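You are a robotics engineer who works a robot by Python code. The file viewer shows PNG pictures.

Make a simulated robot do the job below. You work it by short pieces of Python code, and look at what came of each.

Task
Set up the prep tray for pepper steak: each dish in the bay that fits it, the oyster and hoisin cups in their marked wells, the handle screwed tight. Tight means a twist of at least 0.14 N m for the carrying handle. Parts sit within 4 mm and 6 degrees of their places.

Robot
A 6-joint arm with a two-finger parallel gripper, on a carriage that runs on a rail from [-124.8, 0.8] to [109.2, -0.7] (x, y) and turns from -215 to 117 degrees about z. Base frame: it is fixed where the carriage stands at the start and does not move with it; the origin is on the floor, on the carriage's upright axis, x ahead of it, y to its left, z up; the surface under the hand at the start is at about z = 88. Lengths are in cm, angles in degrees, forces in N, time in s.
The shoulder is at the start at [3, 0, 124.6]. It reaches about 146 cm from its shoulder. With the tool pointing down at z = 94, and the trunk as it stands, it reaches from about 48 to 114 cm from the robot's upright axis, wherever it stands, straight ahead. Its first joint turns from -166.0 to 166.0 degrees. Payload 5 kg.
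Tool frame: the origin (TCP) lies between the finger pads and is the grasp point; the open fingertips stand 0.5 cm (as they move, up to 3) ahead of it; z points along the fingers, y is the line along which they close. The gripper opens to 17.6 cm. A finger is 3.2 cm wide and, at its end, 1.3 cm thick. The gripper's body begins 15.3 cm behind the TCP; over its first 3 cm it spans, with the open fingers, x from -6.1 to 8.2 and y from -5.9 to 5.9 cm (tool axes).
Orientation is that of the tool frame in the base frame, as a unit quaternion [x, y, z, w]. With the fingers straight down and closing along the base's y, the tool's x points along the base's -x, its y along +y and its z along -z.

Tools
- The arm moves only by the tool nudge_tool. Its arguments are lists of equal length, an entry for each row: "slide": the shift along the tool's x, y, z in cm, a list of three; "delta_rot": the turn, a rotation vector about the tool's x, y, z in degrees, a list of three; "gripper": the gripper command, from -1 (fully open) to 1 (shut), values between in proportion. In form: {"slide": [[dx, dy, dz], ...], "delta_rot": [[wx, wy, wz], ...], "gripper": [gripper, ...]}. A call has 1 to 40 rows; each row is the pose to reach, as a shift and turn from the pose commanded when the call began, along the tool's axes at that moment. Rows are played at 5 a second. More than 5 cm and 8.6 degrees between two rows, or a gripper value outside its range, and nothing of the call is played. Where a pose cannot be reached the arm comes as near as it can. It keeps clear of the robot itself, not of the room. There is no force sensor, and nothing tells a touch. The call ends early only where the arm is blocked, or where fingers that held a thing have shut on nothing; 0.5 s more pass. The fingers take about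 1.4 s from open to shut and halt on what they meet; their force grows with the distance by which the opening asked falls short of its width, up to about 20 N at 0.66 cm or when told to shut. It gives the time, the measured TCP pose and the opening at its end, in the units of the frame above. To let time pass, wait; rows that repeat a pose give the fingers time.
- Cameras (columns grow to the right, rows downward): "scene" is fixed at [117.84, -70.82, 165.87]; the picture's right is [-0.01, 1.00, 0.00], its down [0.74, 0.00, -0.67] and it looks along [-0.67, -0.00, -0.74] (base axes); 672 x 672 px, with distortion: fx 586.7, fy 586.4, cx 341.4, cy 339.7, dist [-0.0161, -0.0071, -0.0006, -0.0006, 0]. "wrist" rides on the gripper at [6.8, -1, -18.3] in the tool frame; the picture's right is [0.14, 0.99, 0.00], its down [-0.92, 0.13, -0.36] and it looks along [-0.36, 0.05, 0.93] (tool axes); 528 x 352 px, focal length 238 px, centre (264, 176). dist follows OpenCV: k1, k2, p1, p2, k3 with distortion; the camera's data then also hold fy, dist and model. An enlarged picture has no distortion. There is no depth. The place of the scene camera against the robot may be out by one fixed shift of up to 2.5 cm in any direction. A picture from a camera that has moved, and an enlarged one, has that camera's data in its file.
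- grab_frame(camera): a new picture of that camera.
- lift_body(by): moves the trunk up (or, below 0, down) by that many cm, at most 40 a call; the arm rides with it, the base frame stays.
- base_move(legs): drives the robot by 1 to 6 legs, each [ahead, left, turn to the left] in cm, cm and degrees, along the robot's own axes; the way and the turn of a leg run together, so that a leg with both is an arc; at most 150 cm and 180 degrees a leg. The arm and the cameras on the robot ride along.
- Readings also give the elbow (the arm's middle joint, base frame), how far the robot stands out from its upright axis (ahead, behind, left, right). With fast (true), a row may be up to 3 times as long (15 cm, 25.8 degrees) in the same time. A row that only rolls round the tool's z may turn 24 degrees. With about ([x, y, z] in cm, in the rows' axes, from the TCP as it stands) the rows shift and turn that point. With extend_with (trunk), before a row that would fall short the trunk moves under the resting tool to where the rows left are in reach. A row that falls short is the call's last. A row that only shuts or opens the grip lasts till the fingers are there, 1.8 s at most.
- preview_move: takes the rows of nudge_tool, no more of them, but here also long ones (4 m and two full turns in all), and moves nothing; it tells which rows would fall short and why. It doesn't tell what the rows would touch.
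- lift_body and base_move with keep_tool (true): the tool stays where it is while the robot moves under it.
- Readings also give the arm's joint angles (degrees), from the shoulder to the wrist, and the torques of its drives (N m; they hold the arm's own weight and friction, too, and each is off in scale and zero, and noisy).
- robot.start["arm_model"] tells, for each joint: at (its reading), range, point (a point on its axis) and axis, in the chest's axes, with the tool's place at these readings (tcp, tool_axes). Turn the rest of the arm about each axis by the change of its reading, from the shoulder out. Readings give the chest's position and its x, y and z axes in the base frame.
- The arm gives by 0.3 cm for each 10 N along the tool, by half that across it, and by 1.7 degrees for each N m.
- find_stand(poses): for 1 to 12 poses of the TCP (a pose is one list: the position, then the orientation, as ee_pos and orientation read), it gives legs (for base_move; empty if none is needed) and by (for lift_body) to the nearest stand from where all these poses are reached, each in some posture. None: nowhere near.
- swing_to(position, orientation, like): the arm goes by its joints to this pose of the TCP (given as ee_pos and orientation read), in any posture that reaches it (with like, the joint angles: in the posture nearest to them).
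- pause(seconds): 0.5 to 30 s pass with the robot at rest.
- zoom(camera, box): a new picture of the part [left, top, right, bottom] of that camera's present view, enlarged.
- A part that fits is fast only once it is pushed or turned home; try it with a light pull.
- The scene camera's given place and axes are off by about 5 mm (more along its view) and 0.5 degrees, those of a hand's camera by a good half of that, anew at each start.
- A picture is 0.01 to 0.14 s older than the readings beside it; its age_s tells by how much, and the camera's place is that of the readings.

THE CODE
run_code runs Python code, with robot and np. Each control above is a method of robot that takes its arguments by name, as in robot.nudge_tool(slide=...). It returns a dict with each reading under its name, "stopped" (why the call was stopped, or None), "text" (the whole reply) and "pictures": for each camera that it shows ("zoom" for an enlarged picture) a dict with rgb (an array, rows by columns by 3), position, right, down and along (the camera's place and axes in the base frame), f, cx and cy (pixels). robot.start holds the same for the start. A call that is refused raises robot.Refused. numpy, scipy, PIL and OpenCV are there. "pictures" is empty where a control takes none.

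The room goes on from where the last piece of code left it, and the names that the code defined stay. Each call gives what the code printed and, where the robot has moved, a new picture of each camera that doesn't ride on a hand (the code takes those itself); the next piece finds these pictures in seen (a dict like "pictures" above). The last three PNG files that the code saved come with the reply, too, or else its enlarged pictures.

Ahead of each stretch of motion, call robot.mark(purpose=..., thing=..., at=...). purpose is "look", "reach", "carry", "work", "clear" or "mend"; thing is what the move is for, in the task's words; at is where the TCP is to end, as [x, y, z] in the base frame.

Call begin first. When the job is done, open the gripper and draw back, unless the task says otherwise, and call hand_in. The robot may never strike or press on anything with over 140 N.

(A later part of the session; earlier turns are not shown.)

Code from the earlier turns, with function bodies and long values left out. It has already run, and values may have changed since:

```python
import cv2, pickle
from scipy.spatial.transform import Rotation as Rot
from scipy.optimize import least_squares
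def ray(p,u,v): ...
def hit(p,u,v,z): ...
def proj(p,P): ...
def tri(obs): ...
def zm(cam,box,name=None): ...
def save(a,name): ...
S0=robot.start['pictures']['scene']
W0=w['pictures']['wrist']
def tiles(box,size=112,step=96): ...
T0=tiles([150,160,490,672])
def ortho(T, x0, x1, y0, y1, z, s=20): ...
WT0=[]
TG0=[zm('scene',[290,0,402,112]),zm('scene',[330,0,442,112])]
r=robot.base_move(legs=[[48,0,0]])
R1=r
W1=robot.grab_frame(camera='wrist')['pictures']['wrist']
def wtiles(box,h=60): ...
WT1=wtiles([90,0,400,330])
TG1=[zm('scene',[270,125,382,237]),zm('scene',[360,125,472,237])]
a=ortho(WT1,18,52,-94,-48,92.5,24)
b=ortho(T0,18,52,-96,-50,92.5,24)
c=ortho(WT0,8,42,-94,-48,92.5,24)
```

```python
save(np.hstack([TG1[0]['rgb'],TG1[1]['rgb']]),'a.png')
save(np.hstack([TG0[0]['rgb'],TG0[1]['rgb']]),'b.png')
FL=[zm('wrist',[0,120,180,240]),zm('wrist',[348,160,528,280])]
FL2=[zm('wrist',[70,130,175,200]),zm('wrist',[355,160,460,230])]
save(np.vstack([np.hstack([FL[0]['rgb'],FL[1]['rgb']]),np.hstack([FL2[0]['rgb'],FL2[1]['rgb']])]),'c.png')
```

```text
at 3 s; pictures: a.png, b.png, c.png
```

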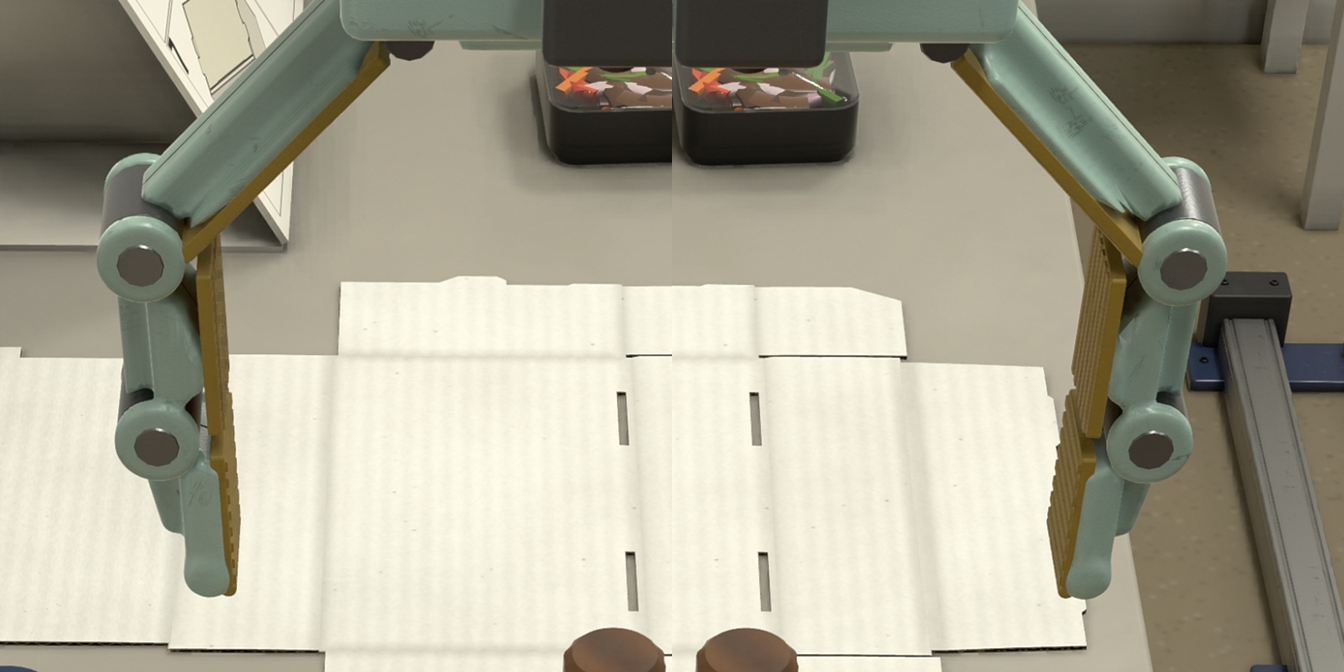

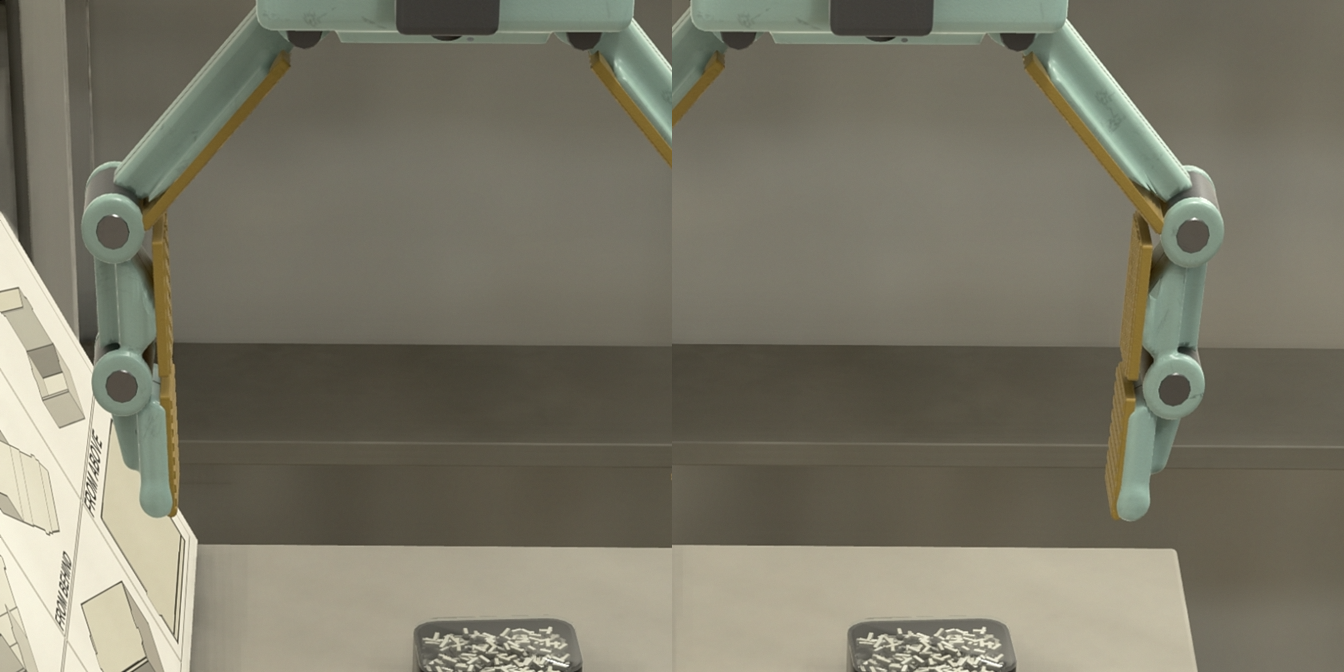

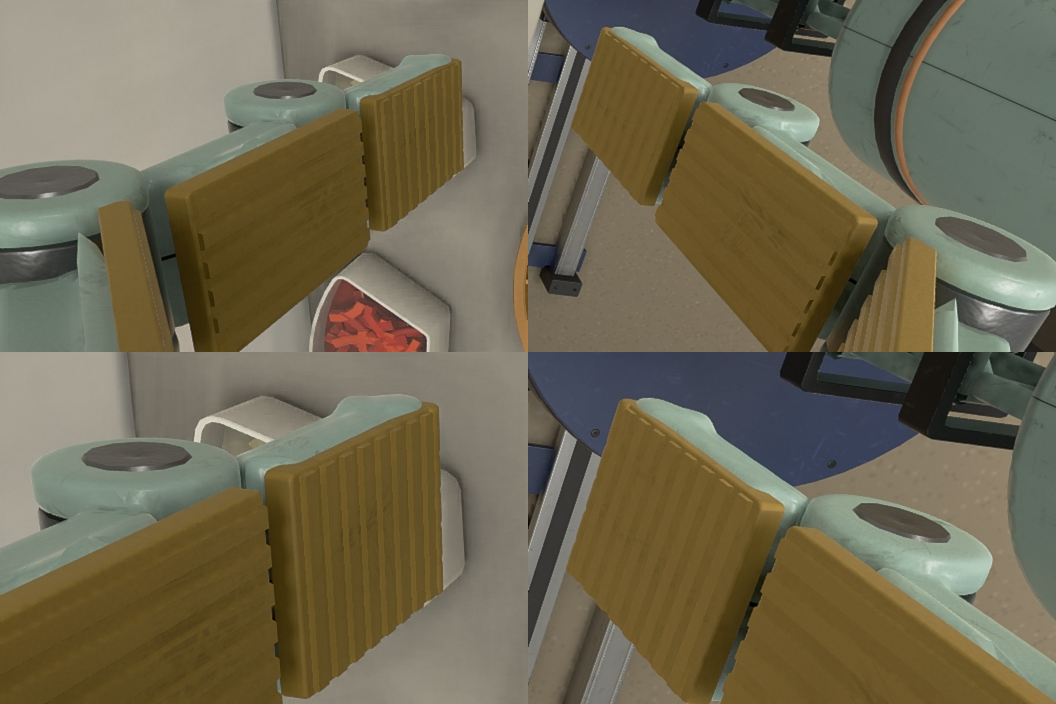

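```python
def camR(p):
    M=np.stack([p['right'],p['down'],p['along']],1);U,_,Vt=np.linalg.svd(M);return U@Vt
_r=np.array([0.139,0.9903,0]);_r/=np.linalg.norm(_r);_a=np.array([-0.3588,0.0504,0.932]);_a-=_r*(_a@_r);_a/=np.linalg.norm(_a)
RCT=np.stack([_r,np.cross(_a,_r),_a],1); PCT=np.array([6.8,-0.96,-18.3])
RS=camR(S0);PS=S0['position'].copy()
STATE={}   # k -> (pos,R,sig_p,sig_r)
def add_state(k,Wp,sp=0.12,sr=0.12):
    R=camR(Wp)@RCT.T; STATE[k]=[Wp['position']-R@PCT,R,sp,sr]
add_state(0,W0);add_state(1,W1)
print(STATE[0][0],STATE[1][0])
STATE[0][0]=np.array([-6.52,-64.8,112.44]);STATE[0][2]=0.06
OBS=[]  # (cam,state,name,xy,sig)
def nxy(p,P):
    d=np.asarray(P,float)-p['position'];d=camR(p).T@d;return d[:2]/d[2]
def o_ortho(cam,k,p,x0,y0,z,s,D,sig=1.0):
    for n,(c,r_) in D.items():
        P=np.array([x0+r_/s,y0+c/s,z]);OBS.append((cam,k,n,nxy(p,P),sig/s/np.linalg.norm(P-p['position'])))
def o_px(cam,k,p,D,sig=1.0):
    for n,(u,v) in D.items(): OBS.append((cam,k,n,np.array([(u-p['cx'])/p['f'],(v-p['cy'])/p['f']]),sig/p['f']))
o_ortho('w',1,W1,45,-81,90.5,28,dict(D1=(622,93),D2=(836,323),D3=(626,824),D4=(261,809),D5=(56,442),D6=(157,192),I1=(529,299),I2=(620,398),I3=(530,614),I4=(373,611),I5=(285,451),I6=(329,341),wH=(361,457),wA=(507,374),wB=(505.5,542),boss=(457,458.5),stud=(459,480)),1.3)
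o_ortho('s',None,S0,46,-83.5,90.5,28,dict(D1=(625,112),D2=(838,340),D3=(631,833),D4=(271,820),D5=(63,459),D6=(161,212),I1=(533,317),I2=(622,415),I3=(535,629),I4=(379,624),I5=(291,467),I6=(333,359),wH=(366.5,471.5),wA=(511,390),wB=(510.5,555.5),boss=(462.5,474),stud=(463.5,448.5)),1.3)
o_ortho('w',1,W1,18,-94,92.5,24,dict(ses=(988.5,243),b1=(449,522),b2=(562,589),b3=(801,509),b4=(850,385),bk=(653,472),o1=(233,297),o2=(355,403),o3=(326,529),o4=(167,563),ok=(224.5,443)),1.3)
o_ortho('s',None,S0,18,-96,92.5,24,dict(ses=(977,307),b1=(437,587),b2=(551,654),b3=(791,574),b4=(839,448),bk=(643.5,479),o1=(220,361),o2=(343,466),o3=(314,593),o4=(154,627),ok=(225.5,451.5),oy1=(249,151),ht=(741,89),c1=(507,206),c2=(1018,77),c3=(379,85),c4=(220,92),c5=(898,183),c6=(522,161),sl=(759,32)),1.3)
o_ortho('w',0,W0,8,-94,92.5,24,dict(ses=(989,455),b4=(851,599),o1=(235,510),o2=(357,613),oy1=(267,298.5),ht=(756,455),c1=(530,193),c2=(1021,68),c3=(409,76),c4=(259,84),c5=(905,170),c6=(545,150),sl=(773,24)),1.5)
o_ortho('w',0,W0,-20,-105,88,12,dict(c7=(391,114),c8=(664,186),c9=(131,200),c10=(525,208)),1.3)
o_ortho('s',None,S0,-20,-105,88,12,dict(c7=(358,136),c8=(630,208),c9=(101,221),c10=(492,230)),1.3)
# gripper features: name = ('g',id,sx,sy)
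o_px('s',1,TG1[0],{('U',-1,-1):(140.5,266),('L',-1,-1):(156.5,447),('T',-1,-1):(236,594)},1.5)
o_px('s',1,TG1[1],{('U',-1,1):(511,269.5),('L',-1,1):(479,450.5),('T',-1,1):(388,596)},1.5)
o_px('s',0,TG0[0],{('U',-1,-1):(112.5,231),('L',-1,-1):(121.5,385.5),('T',-1,-1):(178,515)},1.5)
o_px('s',0,TG0[1],{('U',-1,1):(520,235),('L',-1,1):(502,389),('T',-1,1):(439,517)},1.5)
o_px('w',1,FL2[0],{('L',1,-1):(136,105),('T',1,-1):(439,52),('T',-1,-1):(443,239)},3)
o_px('w',1,FL2[1],{('L',1,1):(374,170),('T',1,1):(92,49),('T',-1,1):(39,218)},3)
o_px('w',1,FL[0],{('U',1,-1):(47,182)},3);o_px('w',1,FL[1],{('U',1,1):(450,238)},3)
def rv(d): return Rot.from_rotvec(np.radians(d)).as_matrix()
CAL=dict(sp=np.zeros(3),sr=np.zeros(3),wp=np.zeros(3),wr=np.zeros(3))
PT={};GP={'U':np.array([2,10.5,-8.]),'L':np.array([2,10.5,-3.5]),'T':np.array([1.6,8.8,0.45])};DS={}
GPRI={'T':(np.array([1.6,8.8,0.45]),np.array([0.1,0.06,0.08]))}
def ba(verbose=True):
    names=sorted({o[2] for o in OBS if isinstance(o[2],str)});gn=sorted({o[2][0] for o in OBS if not isinstance(o[2],str)});ks=sorted({o[1] for o in OBS if o[1] is not None})
    for n in names:
        if n not in PT:
            o=[o for o in OBS if o[2]==n][0]
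            if o[0]=='s': c,R=PS,RS
            else: c,R=STATE[o[1]][0]+STATE[o[1]][1]@PCT,STATE[o[1]][1]@RCT
            d=R@np.r_[o[3],1];PT[n]=c+d*(91-c[2])/d[2]
    x0=np.concatenate([CAL['sp'],CAL['sr'],CAL['wp'],CAL['wr']]+[DS.get(k,np.zeros(6)) for k in ks]+[PT[n] for n in names]+[GP[g] for g in gn])
    i1=12+6*len(ks);i2=i1+3*len(names)
    def f(x):
        ps=PS+x[0:3];Rs=RS@rv(x[3:6]);pc=PCT+x[6:9];Rc=RCT@rv(x[9:12])
        res=[x[0:3]/1.5,x[3:6]/0.4,x[6:9]/0.25,x[9:12]/0.25];st={}
        for j,k in enumerate(ks):
            d=x[12+6*j:18+6*j];s=STATE[k];st[k]=(s[0]+d[:3],s[1]@rv(d[3:]));res+=[d[:3]/s[2],d[3:]/s[3]]
        P=dict(zip(names,x[i1:i2].reshape(-1,3)));G=dict(zip(gn,x[i2:].reshape(-1,3)))
        for g in gn:
            if g in GPRI: res.append((G[g]-GPRI[g][0])/GPRI[g][1])
        for cam,k,n,xy,sg in OBS:
            X=P[n] if isinstance(n,str) else st[k][0]+st[k][1]@(G[n[0]]*[n[1],n[2],1])
            d=Rs.T@(X-ps) if cam=='s' else Rc.T@(st[k][1].T@(X-st[k][0])-pc)
            res.append((d[:2]/d[2]-xy)/sg)
        return np.concatenate(res)
    s=least_squares(f,x0,loss='soft_l1',f_scale=2);x=s.x
    C=np.linalg.inv(s.jac.T@s.jac);sd=np.sqrt(np.diag(C))
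    CAL.update(sp=x[0:3],sr=x[3:6],wp=x[6:9],wr=x[9:12])
    for j,k in enumerate(ks): DS[k]=x[12+6*j:18+6*j]
    PT.update(zip(names,x[i1:i2].reshape(-1,3)));GP.update(zip(gn,x[i2:].reshape(-1,3)))
    e=s.fun[-2*len(OBS):].reshape(-1,2)
    print('rms',np.sqrt((e**2).mean()),CAL,'sd',sd[:12]);print(DS);print(GP)
    for o,ee in zip(OBS,e):
        if np.abs(ee).max()>2: print('big',o[:3],ee)
    if verbose:
        for j,n in enumerate(names): print(n,PT[n],sd[i1+3*j:i1+3*j+3])
ba()
```

```text
[ -6.48  -64.869 112.209] [ 41.556 -65.173 112.378]
rms 0.2341193135430558 {'sp': array([-0.919,  1.52 , -0.001]), 'sr': array([0.281, 0.426, 0.16 ]), 'wp': array([ 0.066, -0.076,  0.143]), 'wr': array([ 0.157, -0.041,  0.077])} sd [0.327 0.233 0.325 0.131 0.109 0.094 0.057 0.041 0.096 0.146 0.087 0.078]
{0: array([-0.   , -0.012, -0.003, -0.001, -0.019, -0.017]), 1: array([0.007, 0.039, 0.014, 0.008, 0.012, 0.035])}
{'U': array([ 1.682, 10.723, -9.012]), 'L': array([ 1.708, 10.606, -4.03 ]), 'T': array([1.587, 8.827, 0.436])}
D1 [ 48.2   -58.837  90.226] [0.147 0.107 0.171]
D2 [ 56.451 -51.205  90.196] [0.167 0.123 0.181]
D3 [ 74.26  -58.798  90.264] [0.212 0.138 0.208]
D4 [ 73.719 -71.786  90.256] [0.211 0.138 0.207]
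D5 [ 60.644 -79.138  90.218] [0.178 0.126 0.186]
D6 [ 51.723 -75.535  90.192] [0.155 0.113 0.174]
I1 [ 55.573 -62.193  90.197] [0.164 0.113 0.178]
I2 [ 59.12  -58.977  90.192] [0.173 0.12  0.183]
I3 [ 66.837 -62.193  90.186] [0.192 0.127 0.194]
I4 [ 66.672 -67.809  90.248] [0.192 0.127 0.194]
I5 [ 60.975 -70.941  90.224] [0.177 0.12  0.185]
I6 [ 57.062 -69.382  90.197] [0.168 0.115 0.18 ]
b1 [ 39.681 -75.586  91.447] [0.132 0.102 0.167]
b2 [ 42.549 -70.768  91.441] [0.136 0.101 0.169]
b3 [ 39.159 -60.554  91.432] [0.131 0.098 0.167]
b4 [ 33.883 -58.473  91.538] [0.12  0.091 0.149]
bk [ 37.412 -66.846  93.553] [0.125 0.093 0.161]
boss [ 61.254 -64.78   90.222] [0.178 0.12  0.185]
c1 [ 19.214 -72.677  88.114] [0.114 0.091 0.146]
c10 [ -2.882 -61.309  88.092] [0.13  0.107 0.18 ]
c2 [ 13.453 -49.871  88.078] [0.11  0.097 0.146]
c3 [ 13.782 -78.315  88.107] [0.11  0.094 0.146]
c4 [ 14.131 -85.33   88.133] [0.112 0.105 0.149]
c5 [ 18.188 -55.262  88.076] [0.113 0.092 0.146]
c6 [ 17.214 -71.988  88.12 ] [0.112 0.089 0.145]
c7 [-10.725 -72.47   88.162] [0.133 0.109 0.188]
c8 [ -4.701 -49.724  88.101] [0.13  0.118 0.181]
c9 [ -3.601 -94.066  88.165] [0.128 0.14  0.179]
ht [ 23.673 -62.861  95.415] [0.109 0.081 0.13 ]
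o1 [ 30.076 -84.747  91.539] [0.118 0.104 0.149]
o2 [ 34.573 -79.564  91.485] [0.123 0.099 0.153]
o3 [ 39.963 -80.81   91.493] [0.133 0.109 0.168]
o4 [ 41.397 -87.593  91.497] [0.138 0.122 0.17 ]
ok [ 36.206 -84.122  93.558] [0.125 0.11  0.161]
oy1 [ 21.106 -83.429  91.503] [0.113 0.099 0.142]
ses [ 27.827 -52.546  91.484] [0.113 0.092 0.144]
sl [ 11.403 -61.394  88.07 ] [0.107 0.086 0.144]
stud [ 61.219 -64.78   91.406] [0.177 0.119 0.183]
wA [ 58.234 -62.999  90.23 ] [0.17  0.116 0.181]
wB [ 64.221 -63.065  90.245] [0.186 0.123 0.19 ]
wH [ 61.173 -68.224  90.255] [0.178 0.12  0.185]
at 3 s; pictures: none, as the robot has not moved
```

```python
def fs(p):
    q=dict(p);R=RS@rv(CAL['sr']);q.update(position=PS+CAL['sp'],right=R[:,0],down=R[:,1],along=R[:,2]);return q
def tool(k):
    d=DS.get(k,np.zeros(6));return STATE[k][0]+d[:3],STATE[k][1]@rv(d[3:])
def fw(p,k):
    t,Rt=tool(k) if not isinstance(k,tuple) else k
    q=dict(p);R=Rt@RCT@rv(CAL['wr']);q.update(position=t+Rt@(PCT+CAL['wp']),right=R[:,0],down=R[:,1],along=R[:,2]);return q
T0c=[fs(p) for p in T0];WT1c=[fw(p,1) for p in WT1]
save(ortho(T0c,44,100,-96,-48,91.5,20),'a.png')
save(ortho(WT1c,44,100,-96,-48,91.5,20),'b.png')
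```

```text
at 3 s; pictures: a.png, b.png
```

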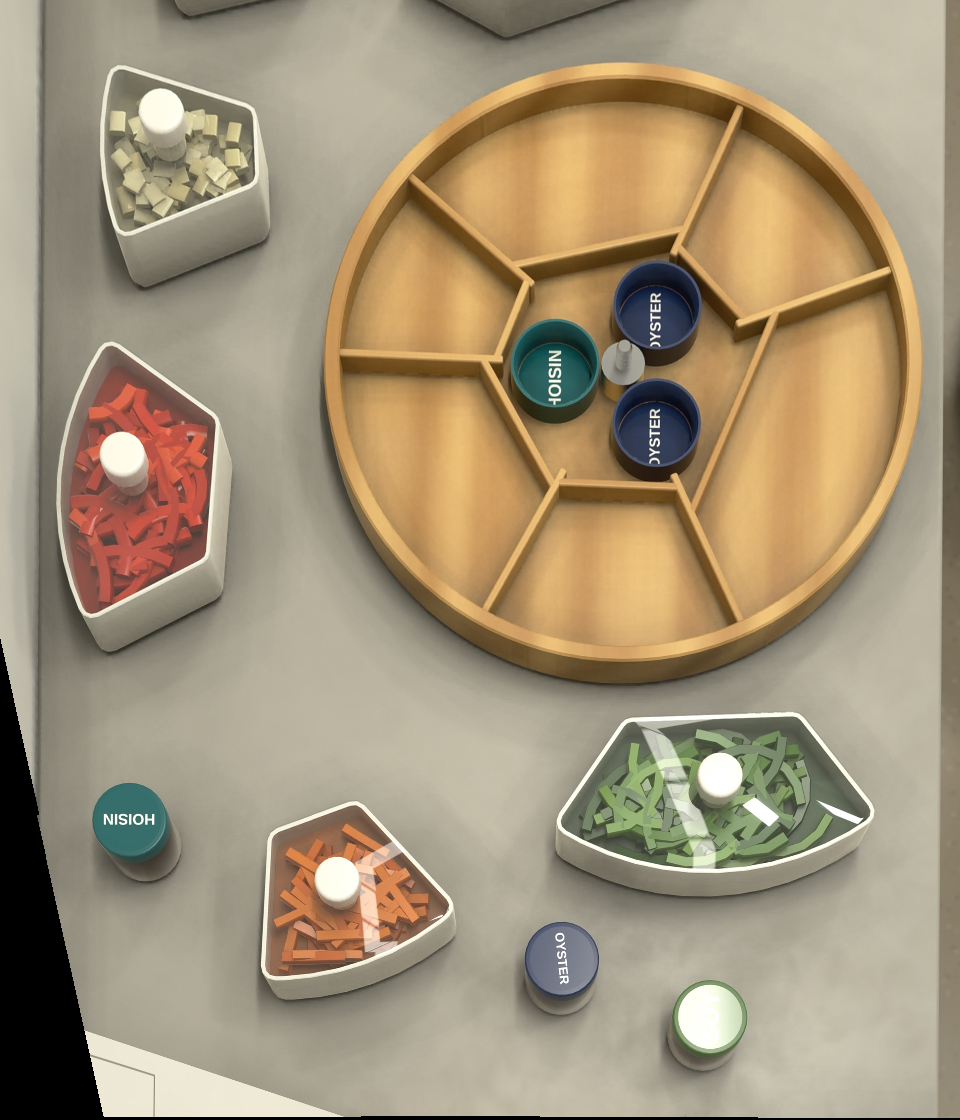

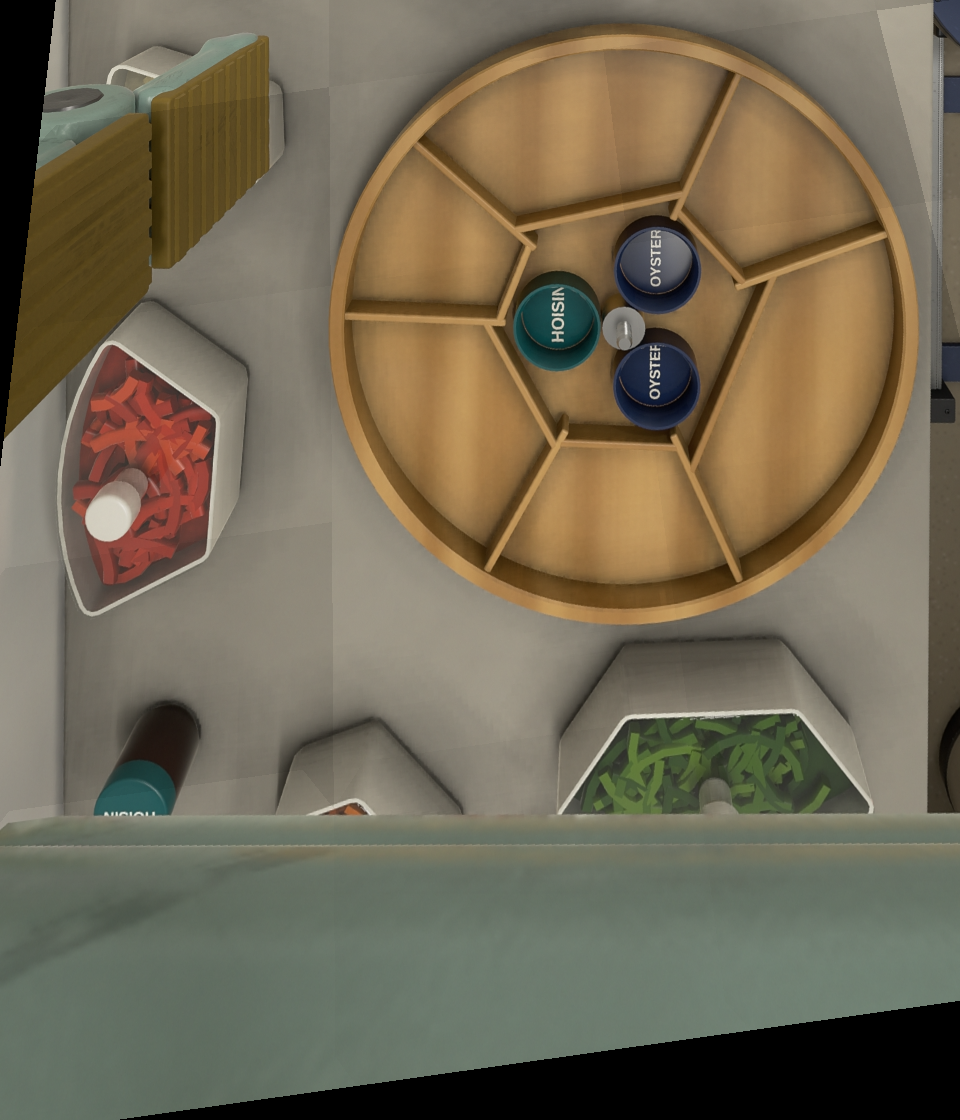

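```python
from scipy.ndimage import map_coordinates, gaussian_filter1d
o_ortho('s',None,T0c[0],44,-96,91.5,20,dict(r1=(110,344),r2=(216,418),r3=(207.5,557),r4=(90,614),rk=(122,454),g1=(627,718),g2=(798,713),g3=(872,811),k1=(357,802),ga1=(118,67)),1.2)
o_ortho('w',1,WT1c[0],44,-96,91.5,20,dict(r1=(111,343),r2=(216,417),r3=(207.5,556),r4=(90,613),rk=(108,518),g1=(627,717),g2=(797,711),g3=(871,809),k1=(357,800),ga1=(118,66)),1.5)
ba(False)
T0c=[fs(p) for p in T0];WT1c=[fw(p,1) for p in WT1]
def sample(T,P):
    sh=P.shape[:-1];P=P.reshape(sh[0],-1,3)
    out=np.full(P.shape,np.nan);best=np.zeros(len(P))
    for p in T:
        uv=proj(p,P);h,w_=p['rgb'].shape[:2]
        m=np.minimum(np.minimum(uv[...,0],w_-1-uv[...,0]),np.minimum(uv[...,1],h-1-uv[...,1])).min(1)
        k=m>best
        if not k.any(): continue
        u=uv[k].astype(np.float32)
        out[k]=np.stack([map_coordinates(p['rgb'][...,c].astype(float),[u[...,1],u[...,0]],order=1) for c in range(3)],-1);best[k]=m[k]
    return out.reshape(sh+(3,))
def R2(a): a=np.radians(a);return np.array([[np.cos(a),-np.sin(a)],[np.sin(a),np.cos(a)]])
def outline(shape,n=25,m=0.08):
    al,d,Ro,h=shape;a=np.radians(al)
    e=np.array([np.cos(a),np.sin(a)]);nn=np.array([-np.sin(a),np.cos(a)])
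    t1=np.sqrt(Ro**2-d*d);t0=(h+d*nn[0])/e[0]
    s=np.linspace(m,1-m,n)
    side=(t0+(t1-t0)*s)[:,None]*e-d*nn;c1=t1*e-d*nn;c0=t0*e-d*nn
    am=np.arctan2(c1[1],c1[0]);th=am*(1-2*np.linspace(m/2,1-m/2,2*n));N=np.stack([np.cos(th),np.sin(th)],1)
    ch=np.stack([np.full(n,h),c0[1]*(2*s-1)],1)
    return np.vstack([side,Ro*N,side[::-1]*[1,-1],ch]),np.vstack([np.tile(nn,(n,1)),N,np.tile(nn*[1,-1],(n,1)),np.tile([-1,0],(n,1))])
def edges(T,P,N,rng,sign=1,chan=lambda c:c.min(-1),thr=3):
    s=np.arange(-rng,rng+1e-6,0.01)
    I=chan(sample(T,P[:,None]+s[None,:,None]*N[:,None]));ok=~np.isnan(I).any(1);I=np.nan_to_num(I)
    g=gaussian_filter1d(I,2.5,axis=1,order=1);g=np.abs(g) if sign==0 else g*sign
    j=g.argmax(1);st=g.max(1);ok&=(st>thr)&(j>0)&(j<len(s)-1)
    return P+s[j][:,None]*N,ok
def z3(Q,z): return np.c_[Q,np.full(len(Q),z)]
def fit_dish(T,pose,shape,z,free=True,rngs=(0.3,0.15,0.1)):
    x=np.r_[pose,shape]
    for rng in rngs:
        Q,N=outline(x[3:]);E,ok=edges(T,z3(Q@R2(x[2]).T+x[:2],z),z3(N@R2(x[2]).T,0),rng)
        def f(y):
            y=np.r_[y,x[len(y):]];Q,N=outline(y[3:]);L=(E[:,:2]-y[:2])@R2(y[2])
            r_=((L-Q)*N).sum(1);r_[25:75]=np.linalg.norm(L[25:75],axis=1)-y[5];return r_[ok]
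        s=least_squares(f,x if free else x[:3],loss='cauchy',f_scale=0.02);x=np.r_[s.x,x[len(s.x):]]
    return x[:3],x[3:],ok.sum(),np.median(np.abs(s.fun))
def px(c,r_): return np.array([44+r_/20,-96+c/20])
corn=dict(beef=[PT[k][:2] for k in('b1','b2','b3','b4')],onion=[PT[k][:2] for k in('o1','o2','o3','o4')],red=[PT[k][:2] for k in('r1','r2','r3','r4')],
 green=[px(557,828),px(627,718),px(798,713),px(872,811)],carrot=[px(266,975),px(270,833),px(357,802),px(452,908)],garlic=[px(116,68),px(254,107),px(255,182),px(122,232)])
DISH={}
for n,(a,b,c,d) in corn.items():
    e1=(a-b)/np.linalg.norm(a-b);e2=(d-c)/np.linalg.norm(d-c);u=(e1+e2)/np.linalg.norm(e1+e2);al=np.degrees(np.arccos(e1@u))
    hw=np.linalg.norm(a-d)/2;Ro=13.6;cen=(a+d)/2-u*np.sqrt(Ro**2-hw**2);h=((b+c)/2-cen)@u
    dd=h*np.sin(np.radians(al))-np.linalg.norm(b-c)/2*np.cos(np.radians(al))
    pose,shape,k,e=fit_dish(T0c,np.r_[cen,np.degrees(np.arctan2(u[1],u[0]))],[al,dd,Ro,h],91.5,rngs=(0.45,0.3,0.15,0.1))
    DISH[n]=dict(pose=pose,shape=shape);print(n,pose,shape,k,round(e,3))
    if n in('beef','onion','red'): print('   w',*fit_dish(WT1c,pose,shape,91.5))
C=PT['boss'][:2]
for k in range(1,7): d=PT[f'D{k}'][:2]-C;i=PT[f'I{k}'][:2]-C;print(k,np.degrees(np.arctan2(d[1],d[0])),np.degrees(np.arctan2(i[1],i[0])),np.linalg.norm(d))
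```

```text
rms 0.22147920706842378 {'sp': array([-0.919,  1.511, -0.006]), 'sr': array([0.283, 0.431, 0.161]), 'wp': array([ 0.072, -0.077,  0.143]), 'wr': array([ 0.141, -0.041,  0.075])} sd [0.327 0.232 0.324 0.131 0.108 0.094 0.052 0.04  0.096 0.137 0.084 0.077]
{0: array([-0.   , -0.011, -0.003, -0.001, -0.015, -0.014]), 1: array([0.006, 0.037, 0.013, 0.008, 0.007, 0.03 ])}
{'U': array([ 1.686, 10.722, -9.014]), 'L': array([ 1.711, 10.606, -4.032]), 'T': array([1.587, 8.827, 0.436])}
code12:22: RuntimeWarning: invalid value encountered in sqrt
  t1=np.sqrt(Ro**2-d*d);t0=(h+d*nn[0])/e[0]
beef [  47.075  -63.635 -161.46 ] [42.481  0.498 14.076  6.595] 125 0.001
   w [  47.042  -63.606 -161.349] [42.463  0.509 14.081  6.616] 125 0.0006332579210894806
onion [  38.785  -73.918 -104.   ] [27.002  0.493 14.051  6.569] 125 0.001
   w [  38.773  -73.868 -103.968] [26.978  0.503 14.078  6.599] 125 0.00047046905498166706
red [ 68.889 -78.925 -94.39 ] [31.48   0.487 14.067  6.58 ] 125 0.0
   w [ 68.831 -78.949 -94.379] [31.517  0.483 14.011  6.537] 125 0.00027525266701822204
green [ 73.346 -60.628   1.906] [36.454  0.489 14.067  6.59 ] 125 0.0
carrot [ 78.796 -82.534  20.006] [22.969  0.461 13.993  6.515] 125 0.001
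garlic [ 51.016 -77.109 -87.79 ] [19.573  0.391 13.705  6.222] 125 0.0
1 155.52560893545726 155.51746066051365 14.344626350085345
2 109.49019290044906 110.19577080657531 14.399611597174932
3 24.70130940479049 24.85936987293791 14.315908577596934
4 -29.332661886804274 -29.204981127778357 14.298306957260111
5 -92.43177968202787 -92.59512178575729 14.36960843324615
6 -131.54944845941833 -132.3382354149552 14.370307824057505
at 3 s; pictures: none, as the robot has not moved
```

```python
SPAN=dict(beef=85,carrot=46,green=73,garlic=39,red=63,onion=54)
for n in DISH:
    sh=np.array([SPAN[n]/2,0.495,14.07,6.59]);p_=DISH[n]['pose'].copy();p_[:2]-=R2(p_[2])@[14.07-DISH[n]['shape'][2],0]
    p_,_,k,e=fit_dish(T0c,p_,sh,91.5,False);DISH[n]=dict(pose=p_,shape=sh);print(n,p_,k,e)
def fit_circle(T,c,r,z,a0=0,a1=360,sign=0,chan=lambda c:c.mean(-1),rngs=(0.25,0.1),fixr=False,thr=1.5,n=90):
    x=np.r_[c[:2],r];th=np.radians(np.linspace(a0,a1,n));N=np.stack([np.cos(th),np.sin(th)],1)
    for rng in rngs:
        E,ok=edges(T,z3(x[:2]+x[2]*N,z),z3(N,0),rng,sign,chan,thr)
        s=least_squares(lambda y:np.linalg.norm(E[ok,:2]-y[:2],axis=1)-(r if fixr else y[2]),x,loss='cauchy',f_scale=0.015);x=s.x
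    return x,ok.sum(),np.round(np.median(np.abs(s.fun)),4)
for n in DISH:
    p_=DISH[n]['pose'];k0=p_[:2]+R2(p_[2])@[10.4,0]
    x,k,e=fit_circle(T0c,k0,1.1,93.45,95,265,-1,lambda c:c.min(-1),rngs=(0.4,0.2,0.1))
    DISH[n]['knob']=x[:2];print(n,x,k,e,(x[:2]-p_[:2])@R2(p_[2]))
print('beef knob from wrist',fit_circle(WT1c,DISH['beef']['knob'],1.1,93.2,0,360,-1,lambda c:c.min(-1)))
print('tray inner S far',fit_circle(T0c,C,14.4,90.22,100,260,1), 'W far',fit_circle(WT1c,C,14.4,90.22,-100,100,1))
def draw(im,Q,x0,y0,s,col=(255,0,0),closed=False):
    q=np.stack([(Q[:,1]-y0)*s,(Q[:,0]-x0)*s],1);cv2.polylines(im,[(q*16).astype(np.int32)],closed,col,1,cv2.LINE_AA,4)
A0=24.58;BAY={};a=A0
for n in SPAN: BAY[n]=a+SPAN[n]/2;a+=SPAN[n]
def outer(n): return outline([SPAN[n]/2,0.295,14.27,6.39],m=0.03)[0]
for nm,T in(('a.png',T0c),('b.png',WT1c)):
    im=ortho(T,45.5,77,-80.5,-49,90.22,36)
    for n in SPAN: draw(im,outer(n)@R2(BAY[n]).T+C,45.5,-80.5,36,closed=True)
    save(im,nm)
print(BAY,{n:(BAY[n]-DISH[n]['pose'][2]+180)%360-180 for n in BAY})
z=zm('scene',[295,265,405,335],'c.png')
```

```text
beef [  47.067  -63.637 -161.457] 125 0.0004302533978179923
onion [  38.788  -73.901 -103.995] 125 0.0003134133784059245
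red [ 68.89  -78.919 -94.392] 125 0.00029935948888670794
green [ 73.344 -60.63    1.908] 125 9.349173265305932e-05
carrot [ 78.724 -82.56   20.01 ] 125 0.000654232572359293
garlic [ 51.006 -76.742 -87.813] 125 0.000648924030001632
beef [ 37.26  -66.864   1.081] 90 0.0004 [10.325 -0.059]
onion [ 36.054 -84.186   1.079] 90 0.0008 [10.641 -0.166]
red [ 67.999 -89.386   1.091] 90 0.0099 [10.504 -0.086]
green [ 83.619 -60.263   1.087] 90 0.0002 [10.282  0.024]
carrot [ 88.692 -78.922   1.087] 90 0.0005 [10.61   0.008]
garlic [ 51.271 -87.491   1.076] 90 0.0008 [10.751 -0.145]
beef knob from wrist (array([ 37.402, -66.861,   1.11 ]), np.int64(90), np.float64(0.0084))
tray inner S far (array([ 61.144, -64.797,  14.432]), np.int64(90), np.float64(0.0005)) W far (array([ 61.293, -64.799,  14.442]), np.int64(90), np.float64(0.0014))
{'beef': 67.08, 'carrot': 132.57999999999998, 'green': 192.07999999999998, 'garlic': 248.07999999999998, 'red': 299.08, 'onion': 357.58} {'beef': np.float64(-131.46327507439702), 'carrot': np.float64(112.56971079064897), 'green': np.float64(-169.82826559856966), 'garlic': np.float64(-24.107193172667735), 'red': np.float64(33.47222808831657), 'onion': np.float64(101.57545870713443)}
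at 3 s; pictures: a.png, b.png, c.png
```

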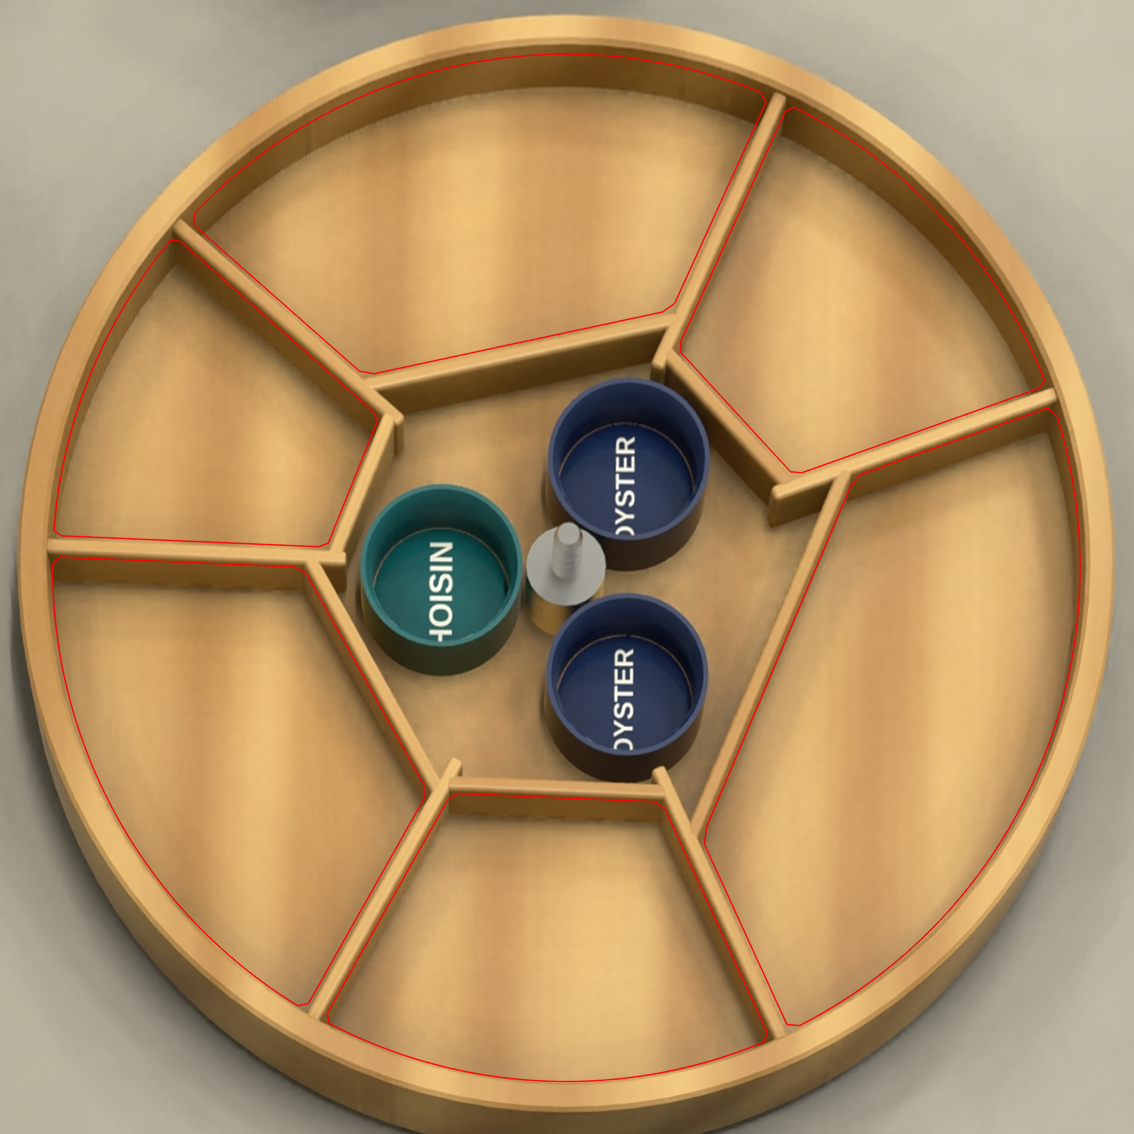

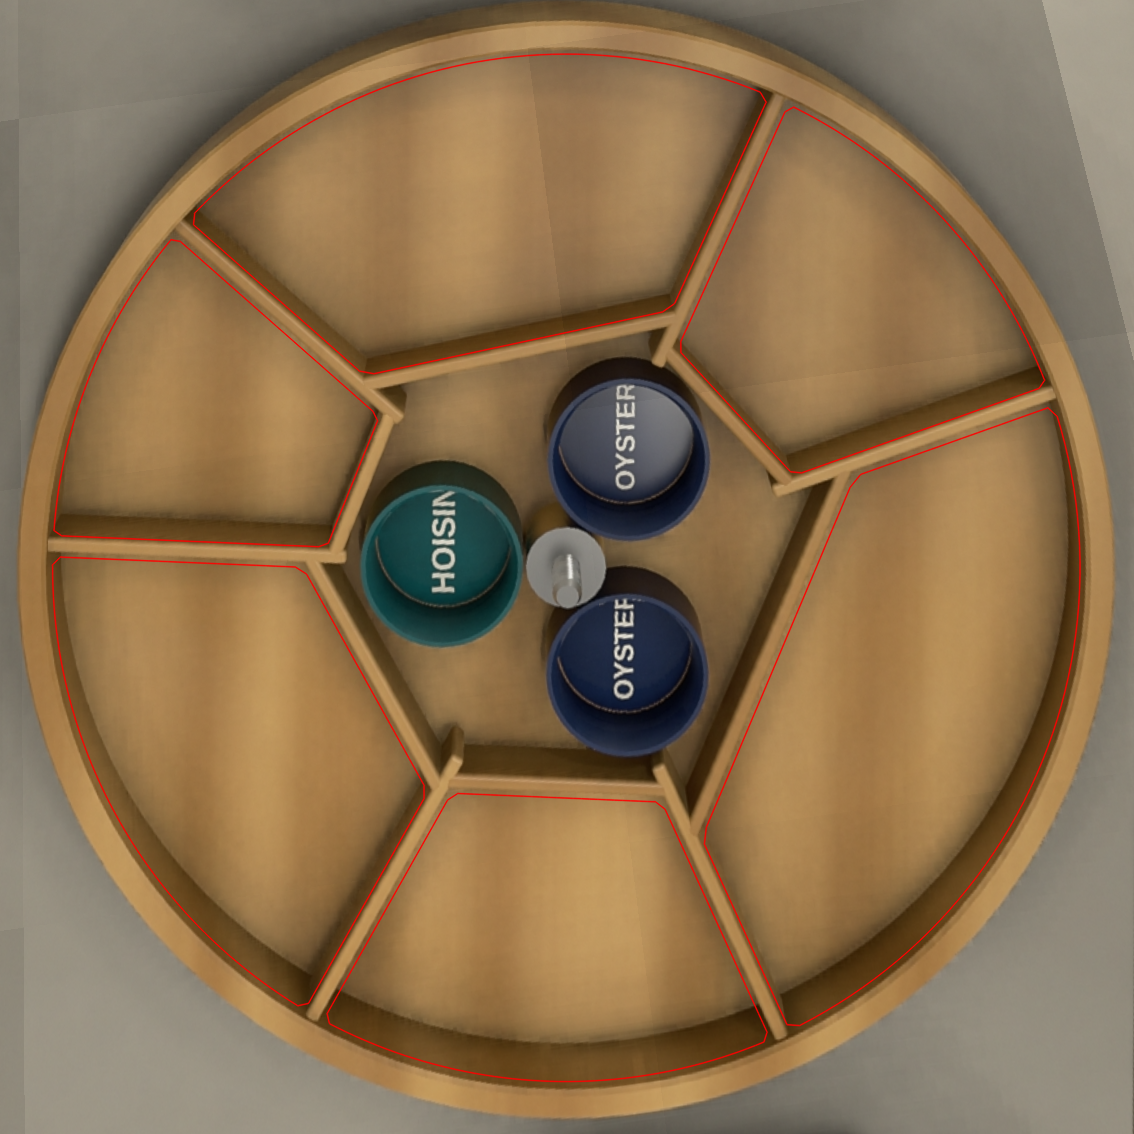

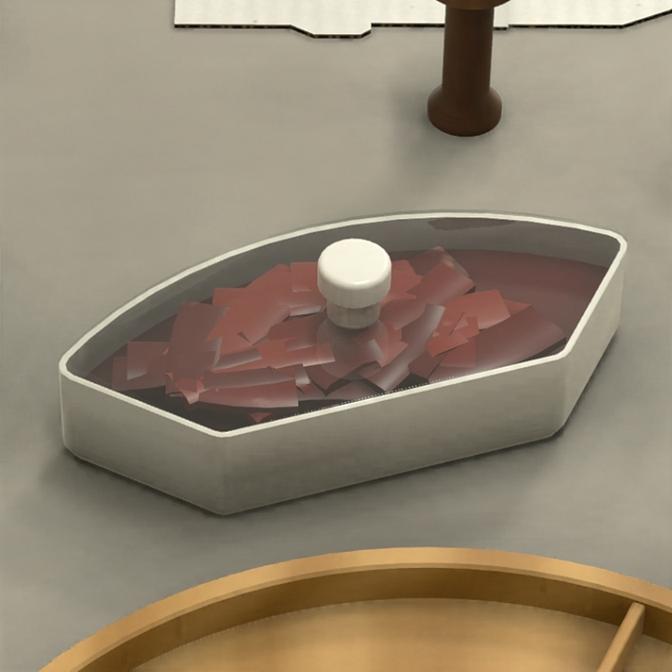

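```python
from scipy.spatial.transform import Slerp
RK=dict(beef=10.19,onion=10.60,red=10.49,green=10.33,carrot=10.65,garlic=10.76)
for n in DISH: p_=DISH[n]['pose'];DISH[n]['knob']=p_[:2]+R2(p_[2])@[RK[n],0]
RD=np.diag([-1.,1,-1])
def Rz(a): return rv([0,0,a])
def ori(psi,tilt=0): return Rz(psi)@RD@rv([0,-tilt,0])   # tilt>0: body leans to the camera's side
def gcmd(w): return float(np.clip(1-2*w/17.6,-1,1))
CMD=dict(p=np.array([41.55,-65.13,112.42]),R=Rz(0.02)@RD,g=-1.0)
LOG=[]
def bez(pts,rad):
    pts=[np.asarray(p,float) for p in pts];out=[pts[0]]
    for i in range(1,len(pts)-1):
        a,b,c=pts[i-1:i+2];la=np.linalg.norm(a-b);lc=np.linalg.norm(c-b)
        ri=rad[i-1] if isinstance(rad,list) else rad
        ra,rc=ri if isinstance(ri,tuple) else (ri,ri)
        p0=b+(a-b)/la*min(ra,la*(1 if i==1 else .5));p2=b+(c-b)/lc*min(rc,lc*(1 if i==len(pts)-2 else .5))
        for t in np.linspace(0,1,30): out.append((1-t)**2*p0+2*t*(1-t)*b+t*t*p2)
    out.append(pts[-1]);out=np.array(out);s=np.r_[0,np.cumsum(np.linalg.norm(np.diff(out,axis=0),axis=1)+1e-9)]
    u=np.linspace(0,s[-1],800);return np.stack([np.interp(u,s,out[:,j]) for j in range(3)],1),u
def plan(pts,R1=None,turn=None,g1=None,rad=4,rs=(0,0),gs=(0,0),v=4.5,wv=8.0,ramp=2.5):
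    # pts: way points after the present one; turn: yaw change (deg) if it is the long way; rs/gs: cm at start and end without turning/finger motion
    P,u=bez([CMD['p']]+list(pts),rad);L=u[-1];R0=CMD['R'];R1=R0 if R1 is None else R1;g1=CMD['g'] if g1 is None else g1
    if turn is None: D=R1@R0.T;turn=np.degrees(np.arctan2(D[1,0]-D[0,1],D[0,0]+D[1,1]))
    rest=Rot.from_matrix((Rz(turn)@R0).T@R1).as_rotvec(degrees=True);ang=np.hypot(turn,np.linalg.norm(rest))*1.02
    f=np.clip((u-rs[0])/(L-rs[0]-rs[1]),0,1);f=0.5*f+0.5*(3*f*f-2*f**3);fg=np.clip((u-gs[0])/(L-gs[0]-gs[1]),0,1)
    c=np.r_[0,np.cumsum(np.maximum(np.diff(u)/v,np.diff(f)*ang/wv))]
    n=max(2,int(np.ceil(c[-1])))
    while True:
        k=np.arange(n)+0.5;sp=np.minimum(1,np.minimum(k,n-k)/ramp+0.1)
        if sp.sum()>=c[-1]: break
        n+=1
    cc=np.cumsum(sp)/sp.sum()*c[-1];rows=[]
    for x in cc:
        ff=np.interp(x,c,f);rows.append((np.array([np.interp(x,c,P[:,j]) for j in range(3)]),Rz(turn*ff)@R0@rv(rest*ff),CMD['g']+(g1-CMD['g'])*np.interp(x,c,fg)))
    return rows
def args(rows):
    p0,R0=CMD['p'],CMD['R']
    return dict(slide=[(R0.T@(p-p0)).tolist() for p,R,g in rows],delta_rot=[Rot.from_matrix(R0.T@R).as_rotvec(degrees=True).tolist() for p,R,g in rows],gripper=[float(g) for p,R,g in rows])
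def play(rows,quiet=False):
    global LAST
    r=robot.nudge_tool(**args(rows));LAST=r
    CMD.update(p=rows[-1][0].copy(),R=rows[-1][1].copy(),g=rows[-1][2])
    e=np.array(r['ee_pos'])-CMD['p'];er=Rot.from_matrix(Rot.from_quat(r['orientation']).as_matrix()@CMD['R'].T).as_rotvec(degrees=True)
    LOG.append((CMD['p'].copy(),e,er,r['joint angles'],r['joint torques']))
    if not quiet or r['stopped']: print(len(rows),'rows t',r['time_s'],'cmd',CMD['p'],'err',e,er,'open',r['opening'],'\n  q',r['joint angles'],'tq',r['joint torques'],'STOP' if r['stopped'] else '',r['stopped'] or '')
    if r['stopped']: print(r['text']);raise RuntimeError('stopped')
    return r
def grip(g): return [(CMD['p'].copy(),CMD['R'].copy(),g)]
def mark(pu,th,at): robot.mark(purpose=pu,thing=th,at=[round(float(a),2) for a in at])
k=DISH['beef']['knob'];print(k)
mark('reach','beef dish',[k[0],k[1],95.1])
r=play(plan([[k[0],k[1],104],[k[0],k[1],98.3]],ori(0),g1=gcmd(4.5),gs=(0,2),v=3))
print(r['pictures'].keys())
W2=robot.grab_frame(camera='wrist')['pictures']['wrist'];add_state(2,W2)
save(cv2.resize(W2['rgb'],None,fx=2,fy=2,interpolation=cv2.INTER_CUBIC),'a.png')
def szoom(P,size=112,name=None):
    u,v=proj(fs(S0),P);l=np.clip(u-size/2,0,672-size);t=np.clip(v-size/2,0,672-size);return zm('scene',[l,t,l+size,t+size],name)
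Z2=szoom([k[0],k[1],97],112,'b.png')
F2=zm('wrist',[204,130,324,210]);save(cv2.resize(F2['rgb'],None,fx=2,fy=2,interpolation=cv2.INTER_CUBIC),'c.png')
```

```text
[ 37.406 -66.877]
8 rows t 5.1 cmd [ 37.406 -66.877  98.3  ] err [ 0.044  0.127 -0.02 ] [-0.115 -0.115  0.229] open 4.5 
  q [101.7, 38.7, 0.0, 116.6, 0.3, 24.6, -102.0] tq [-1.62, -62.22, 0.41, -12.09, -0.02, 0.05, 0.19]  
dict_keys([])
at 5 s; pictures: scene, a.png, b.png, c.png
```

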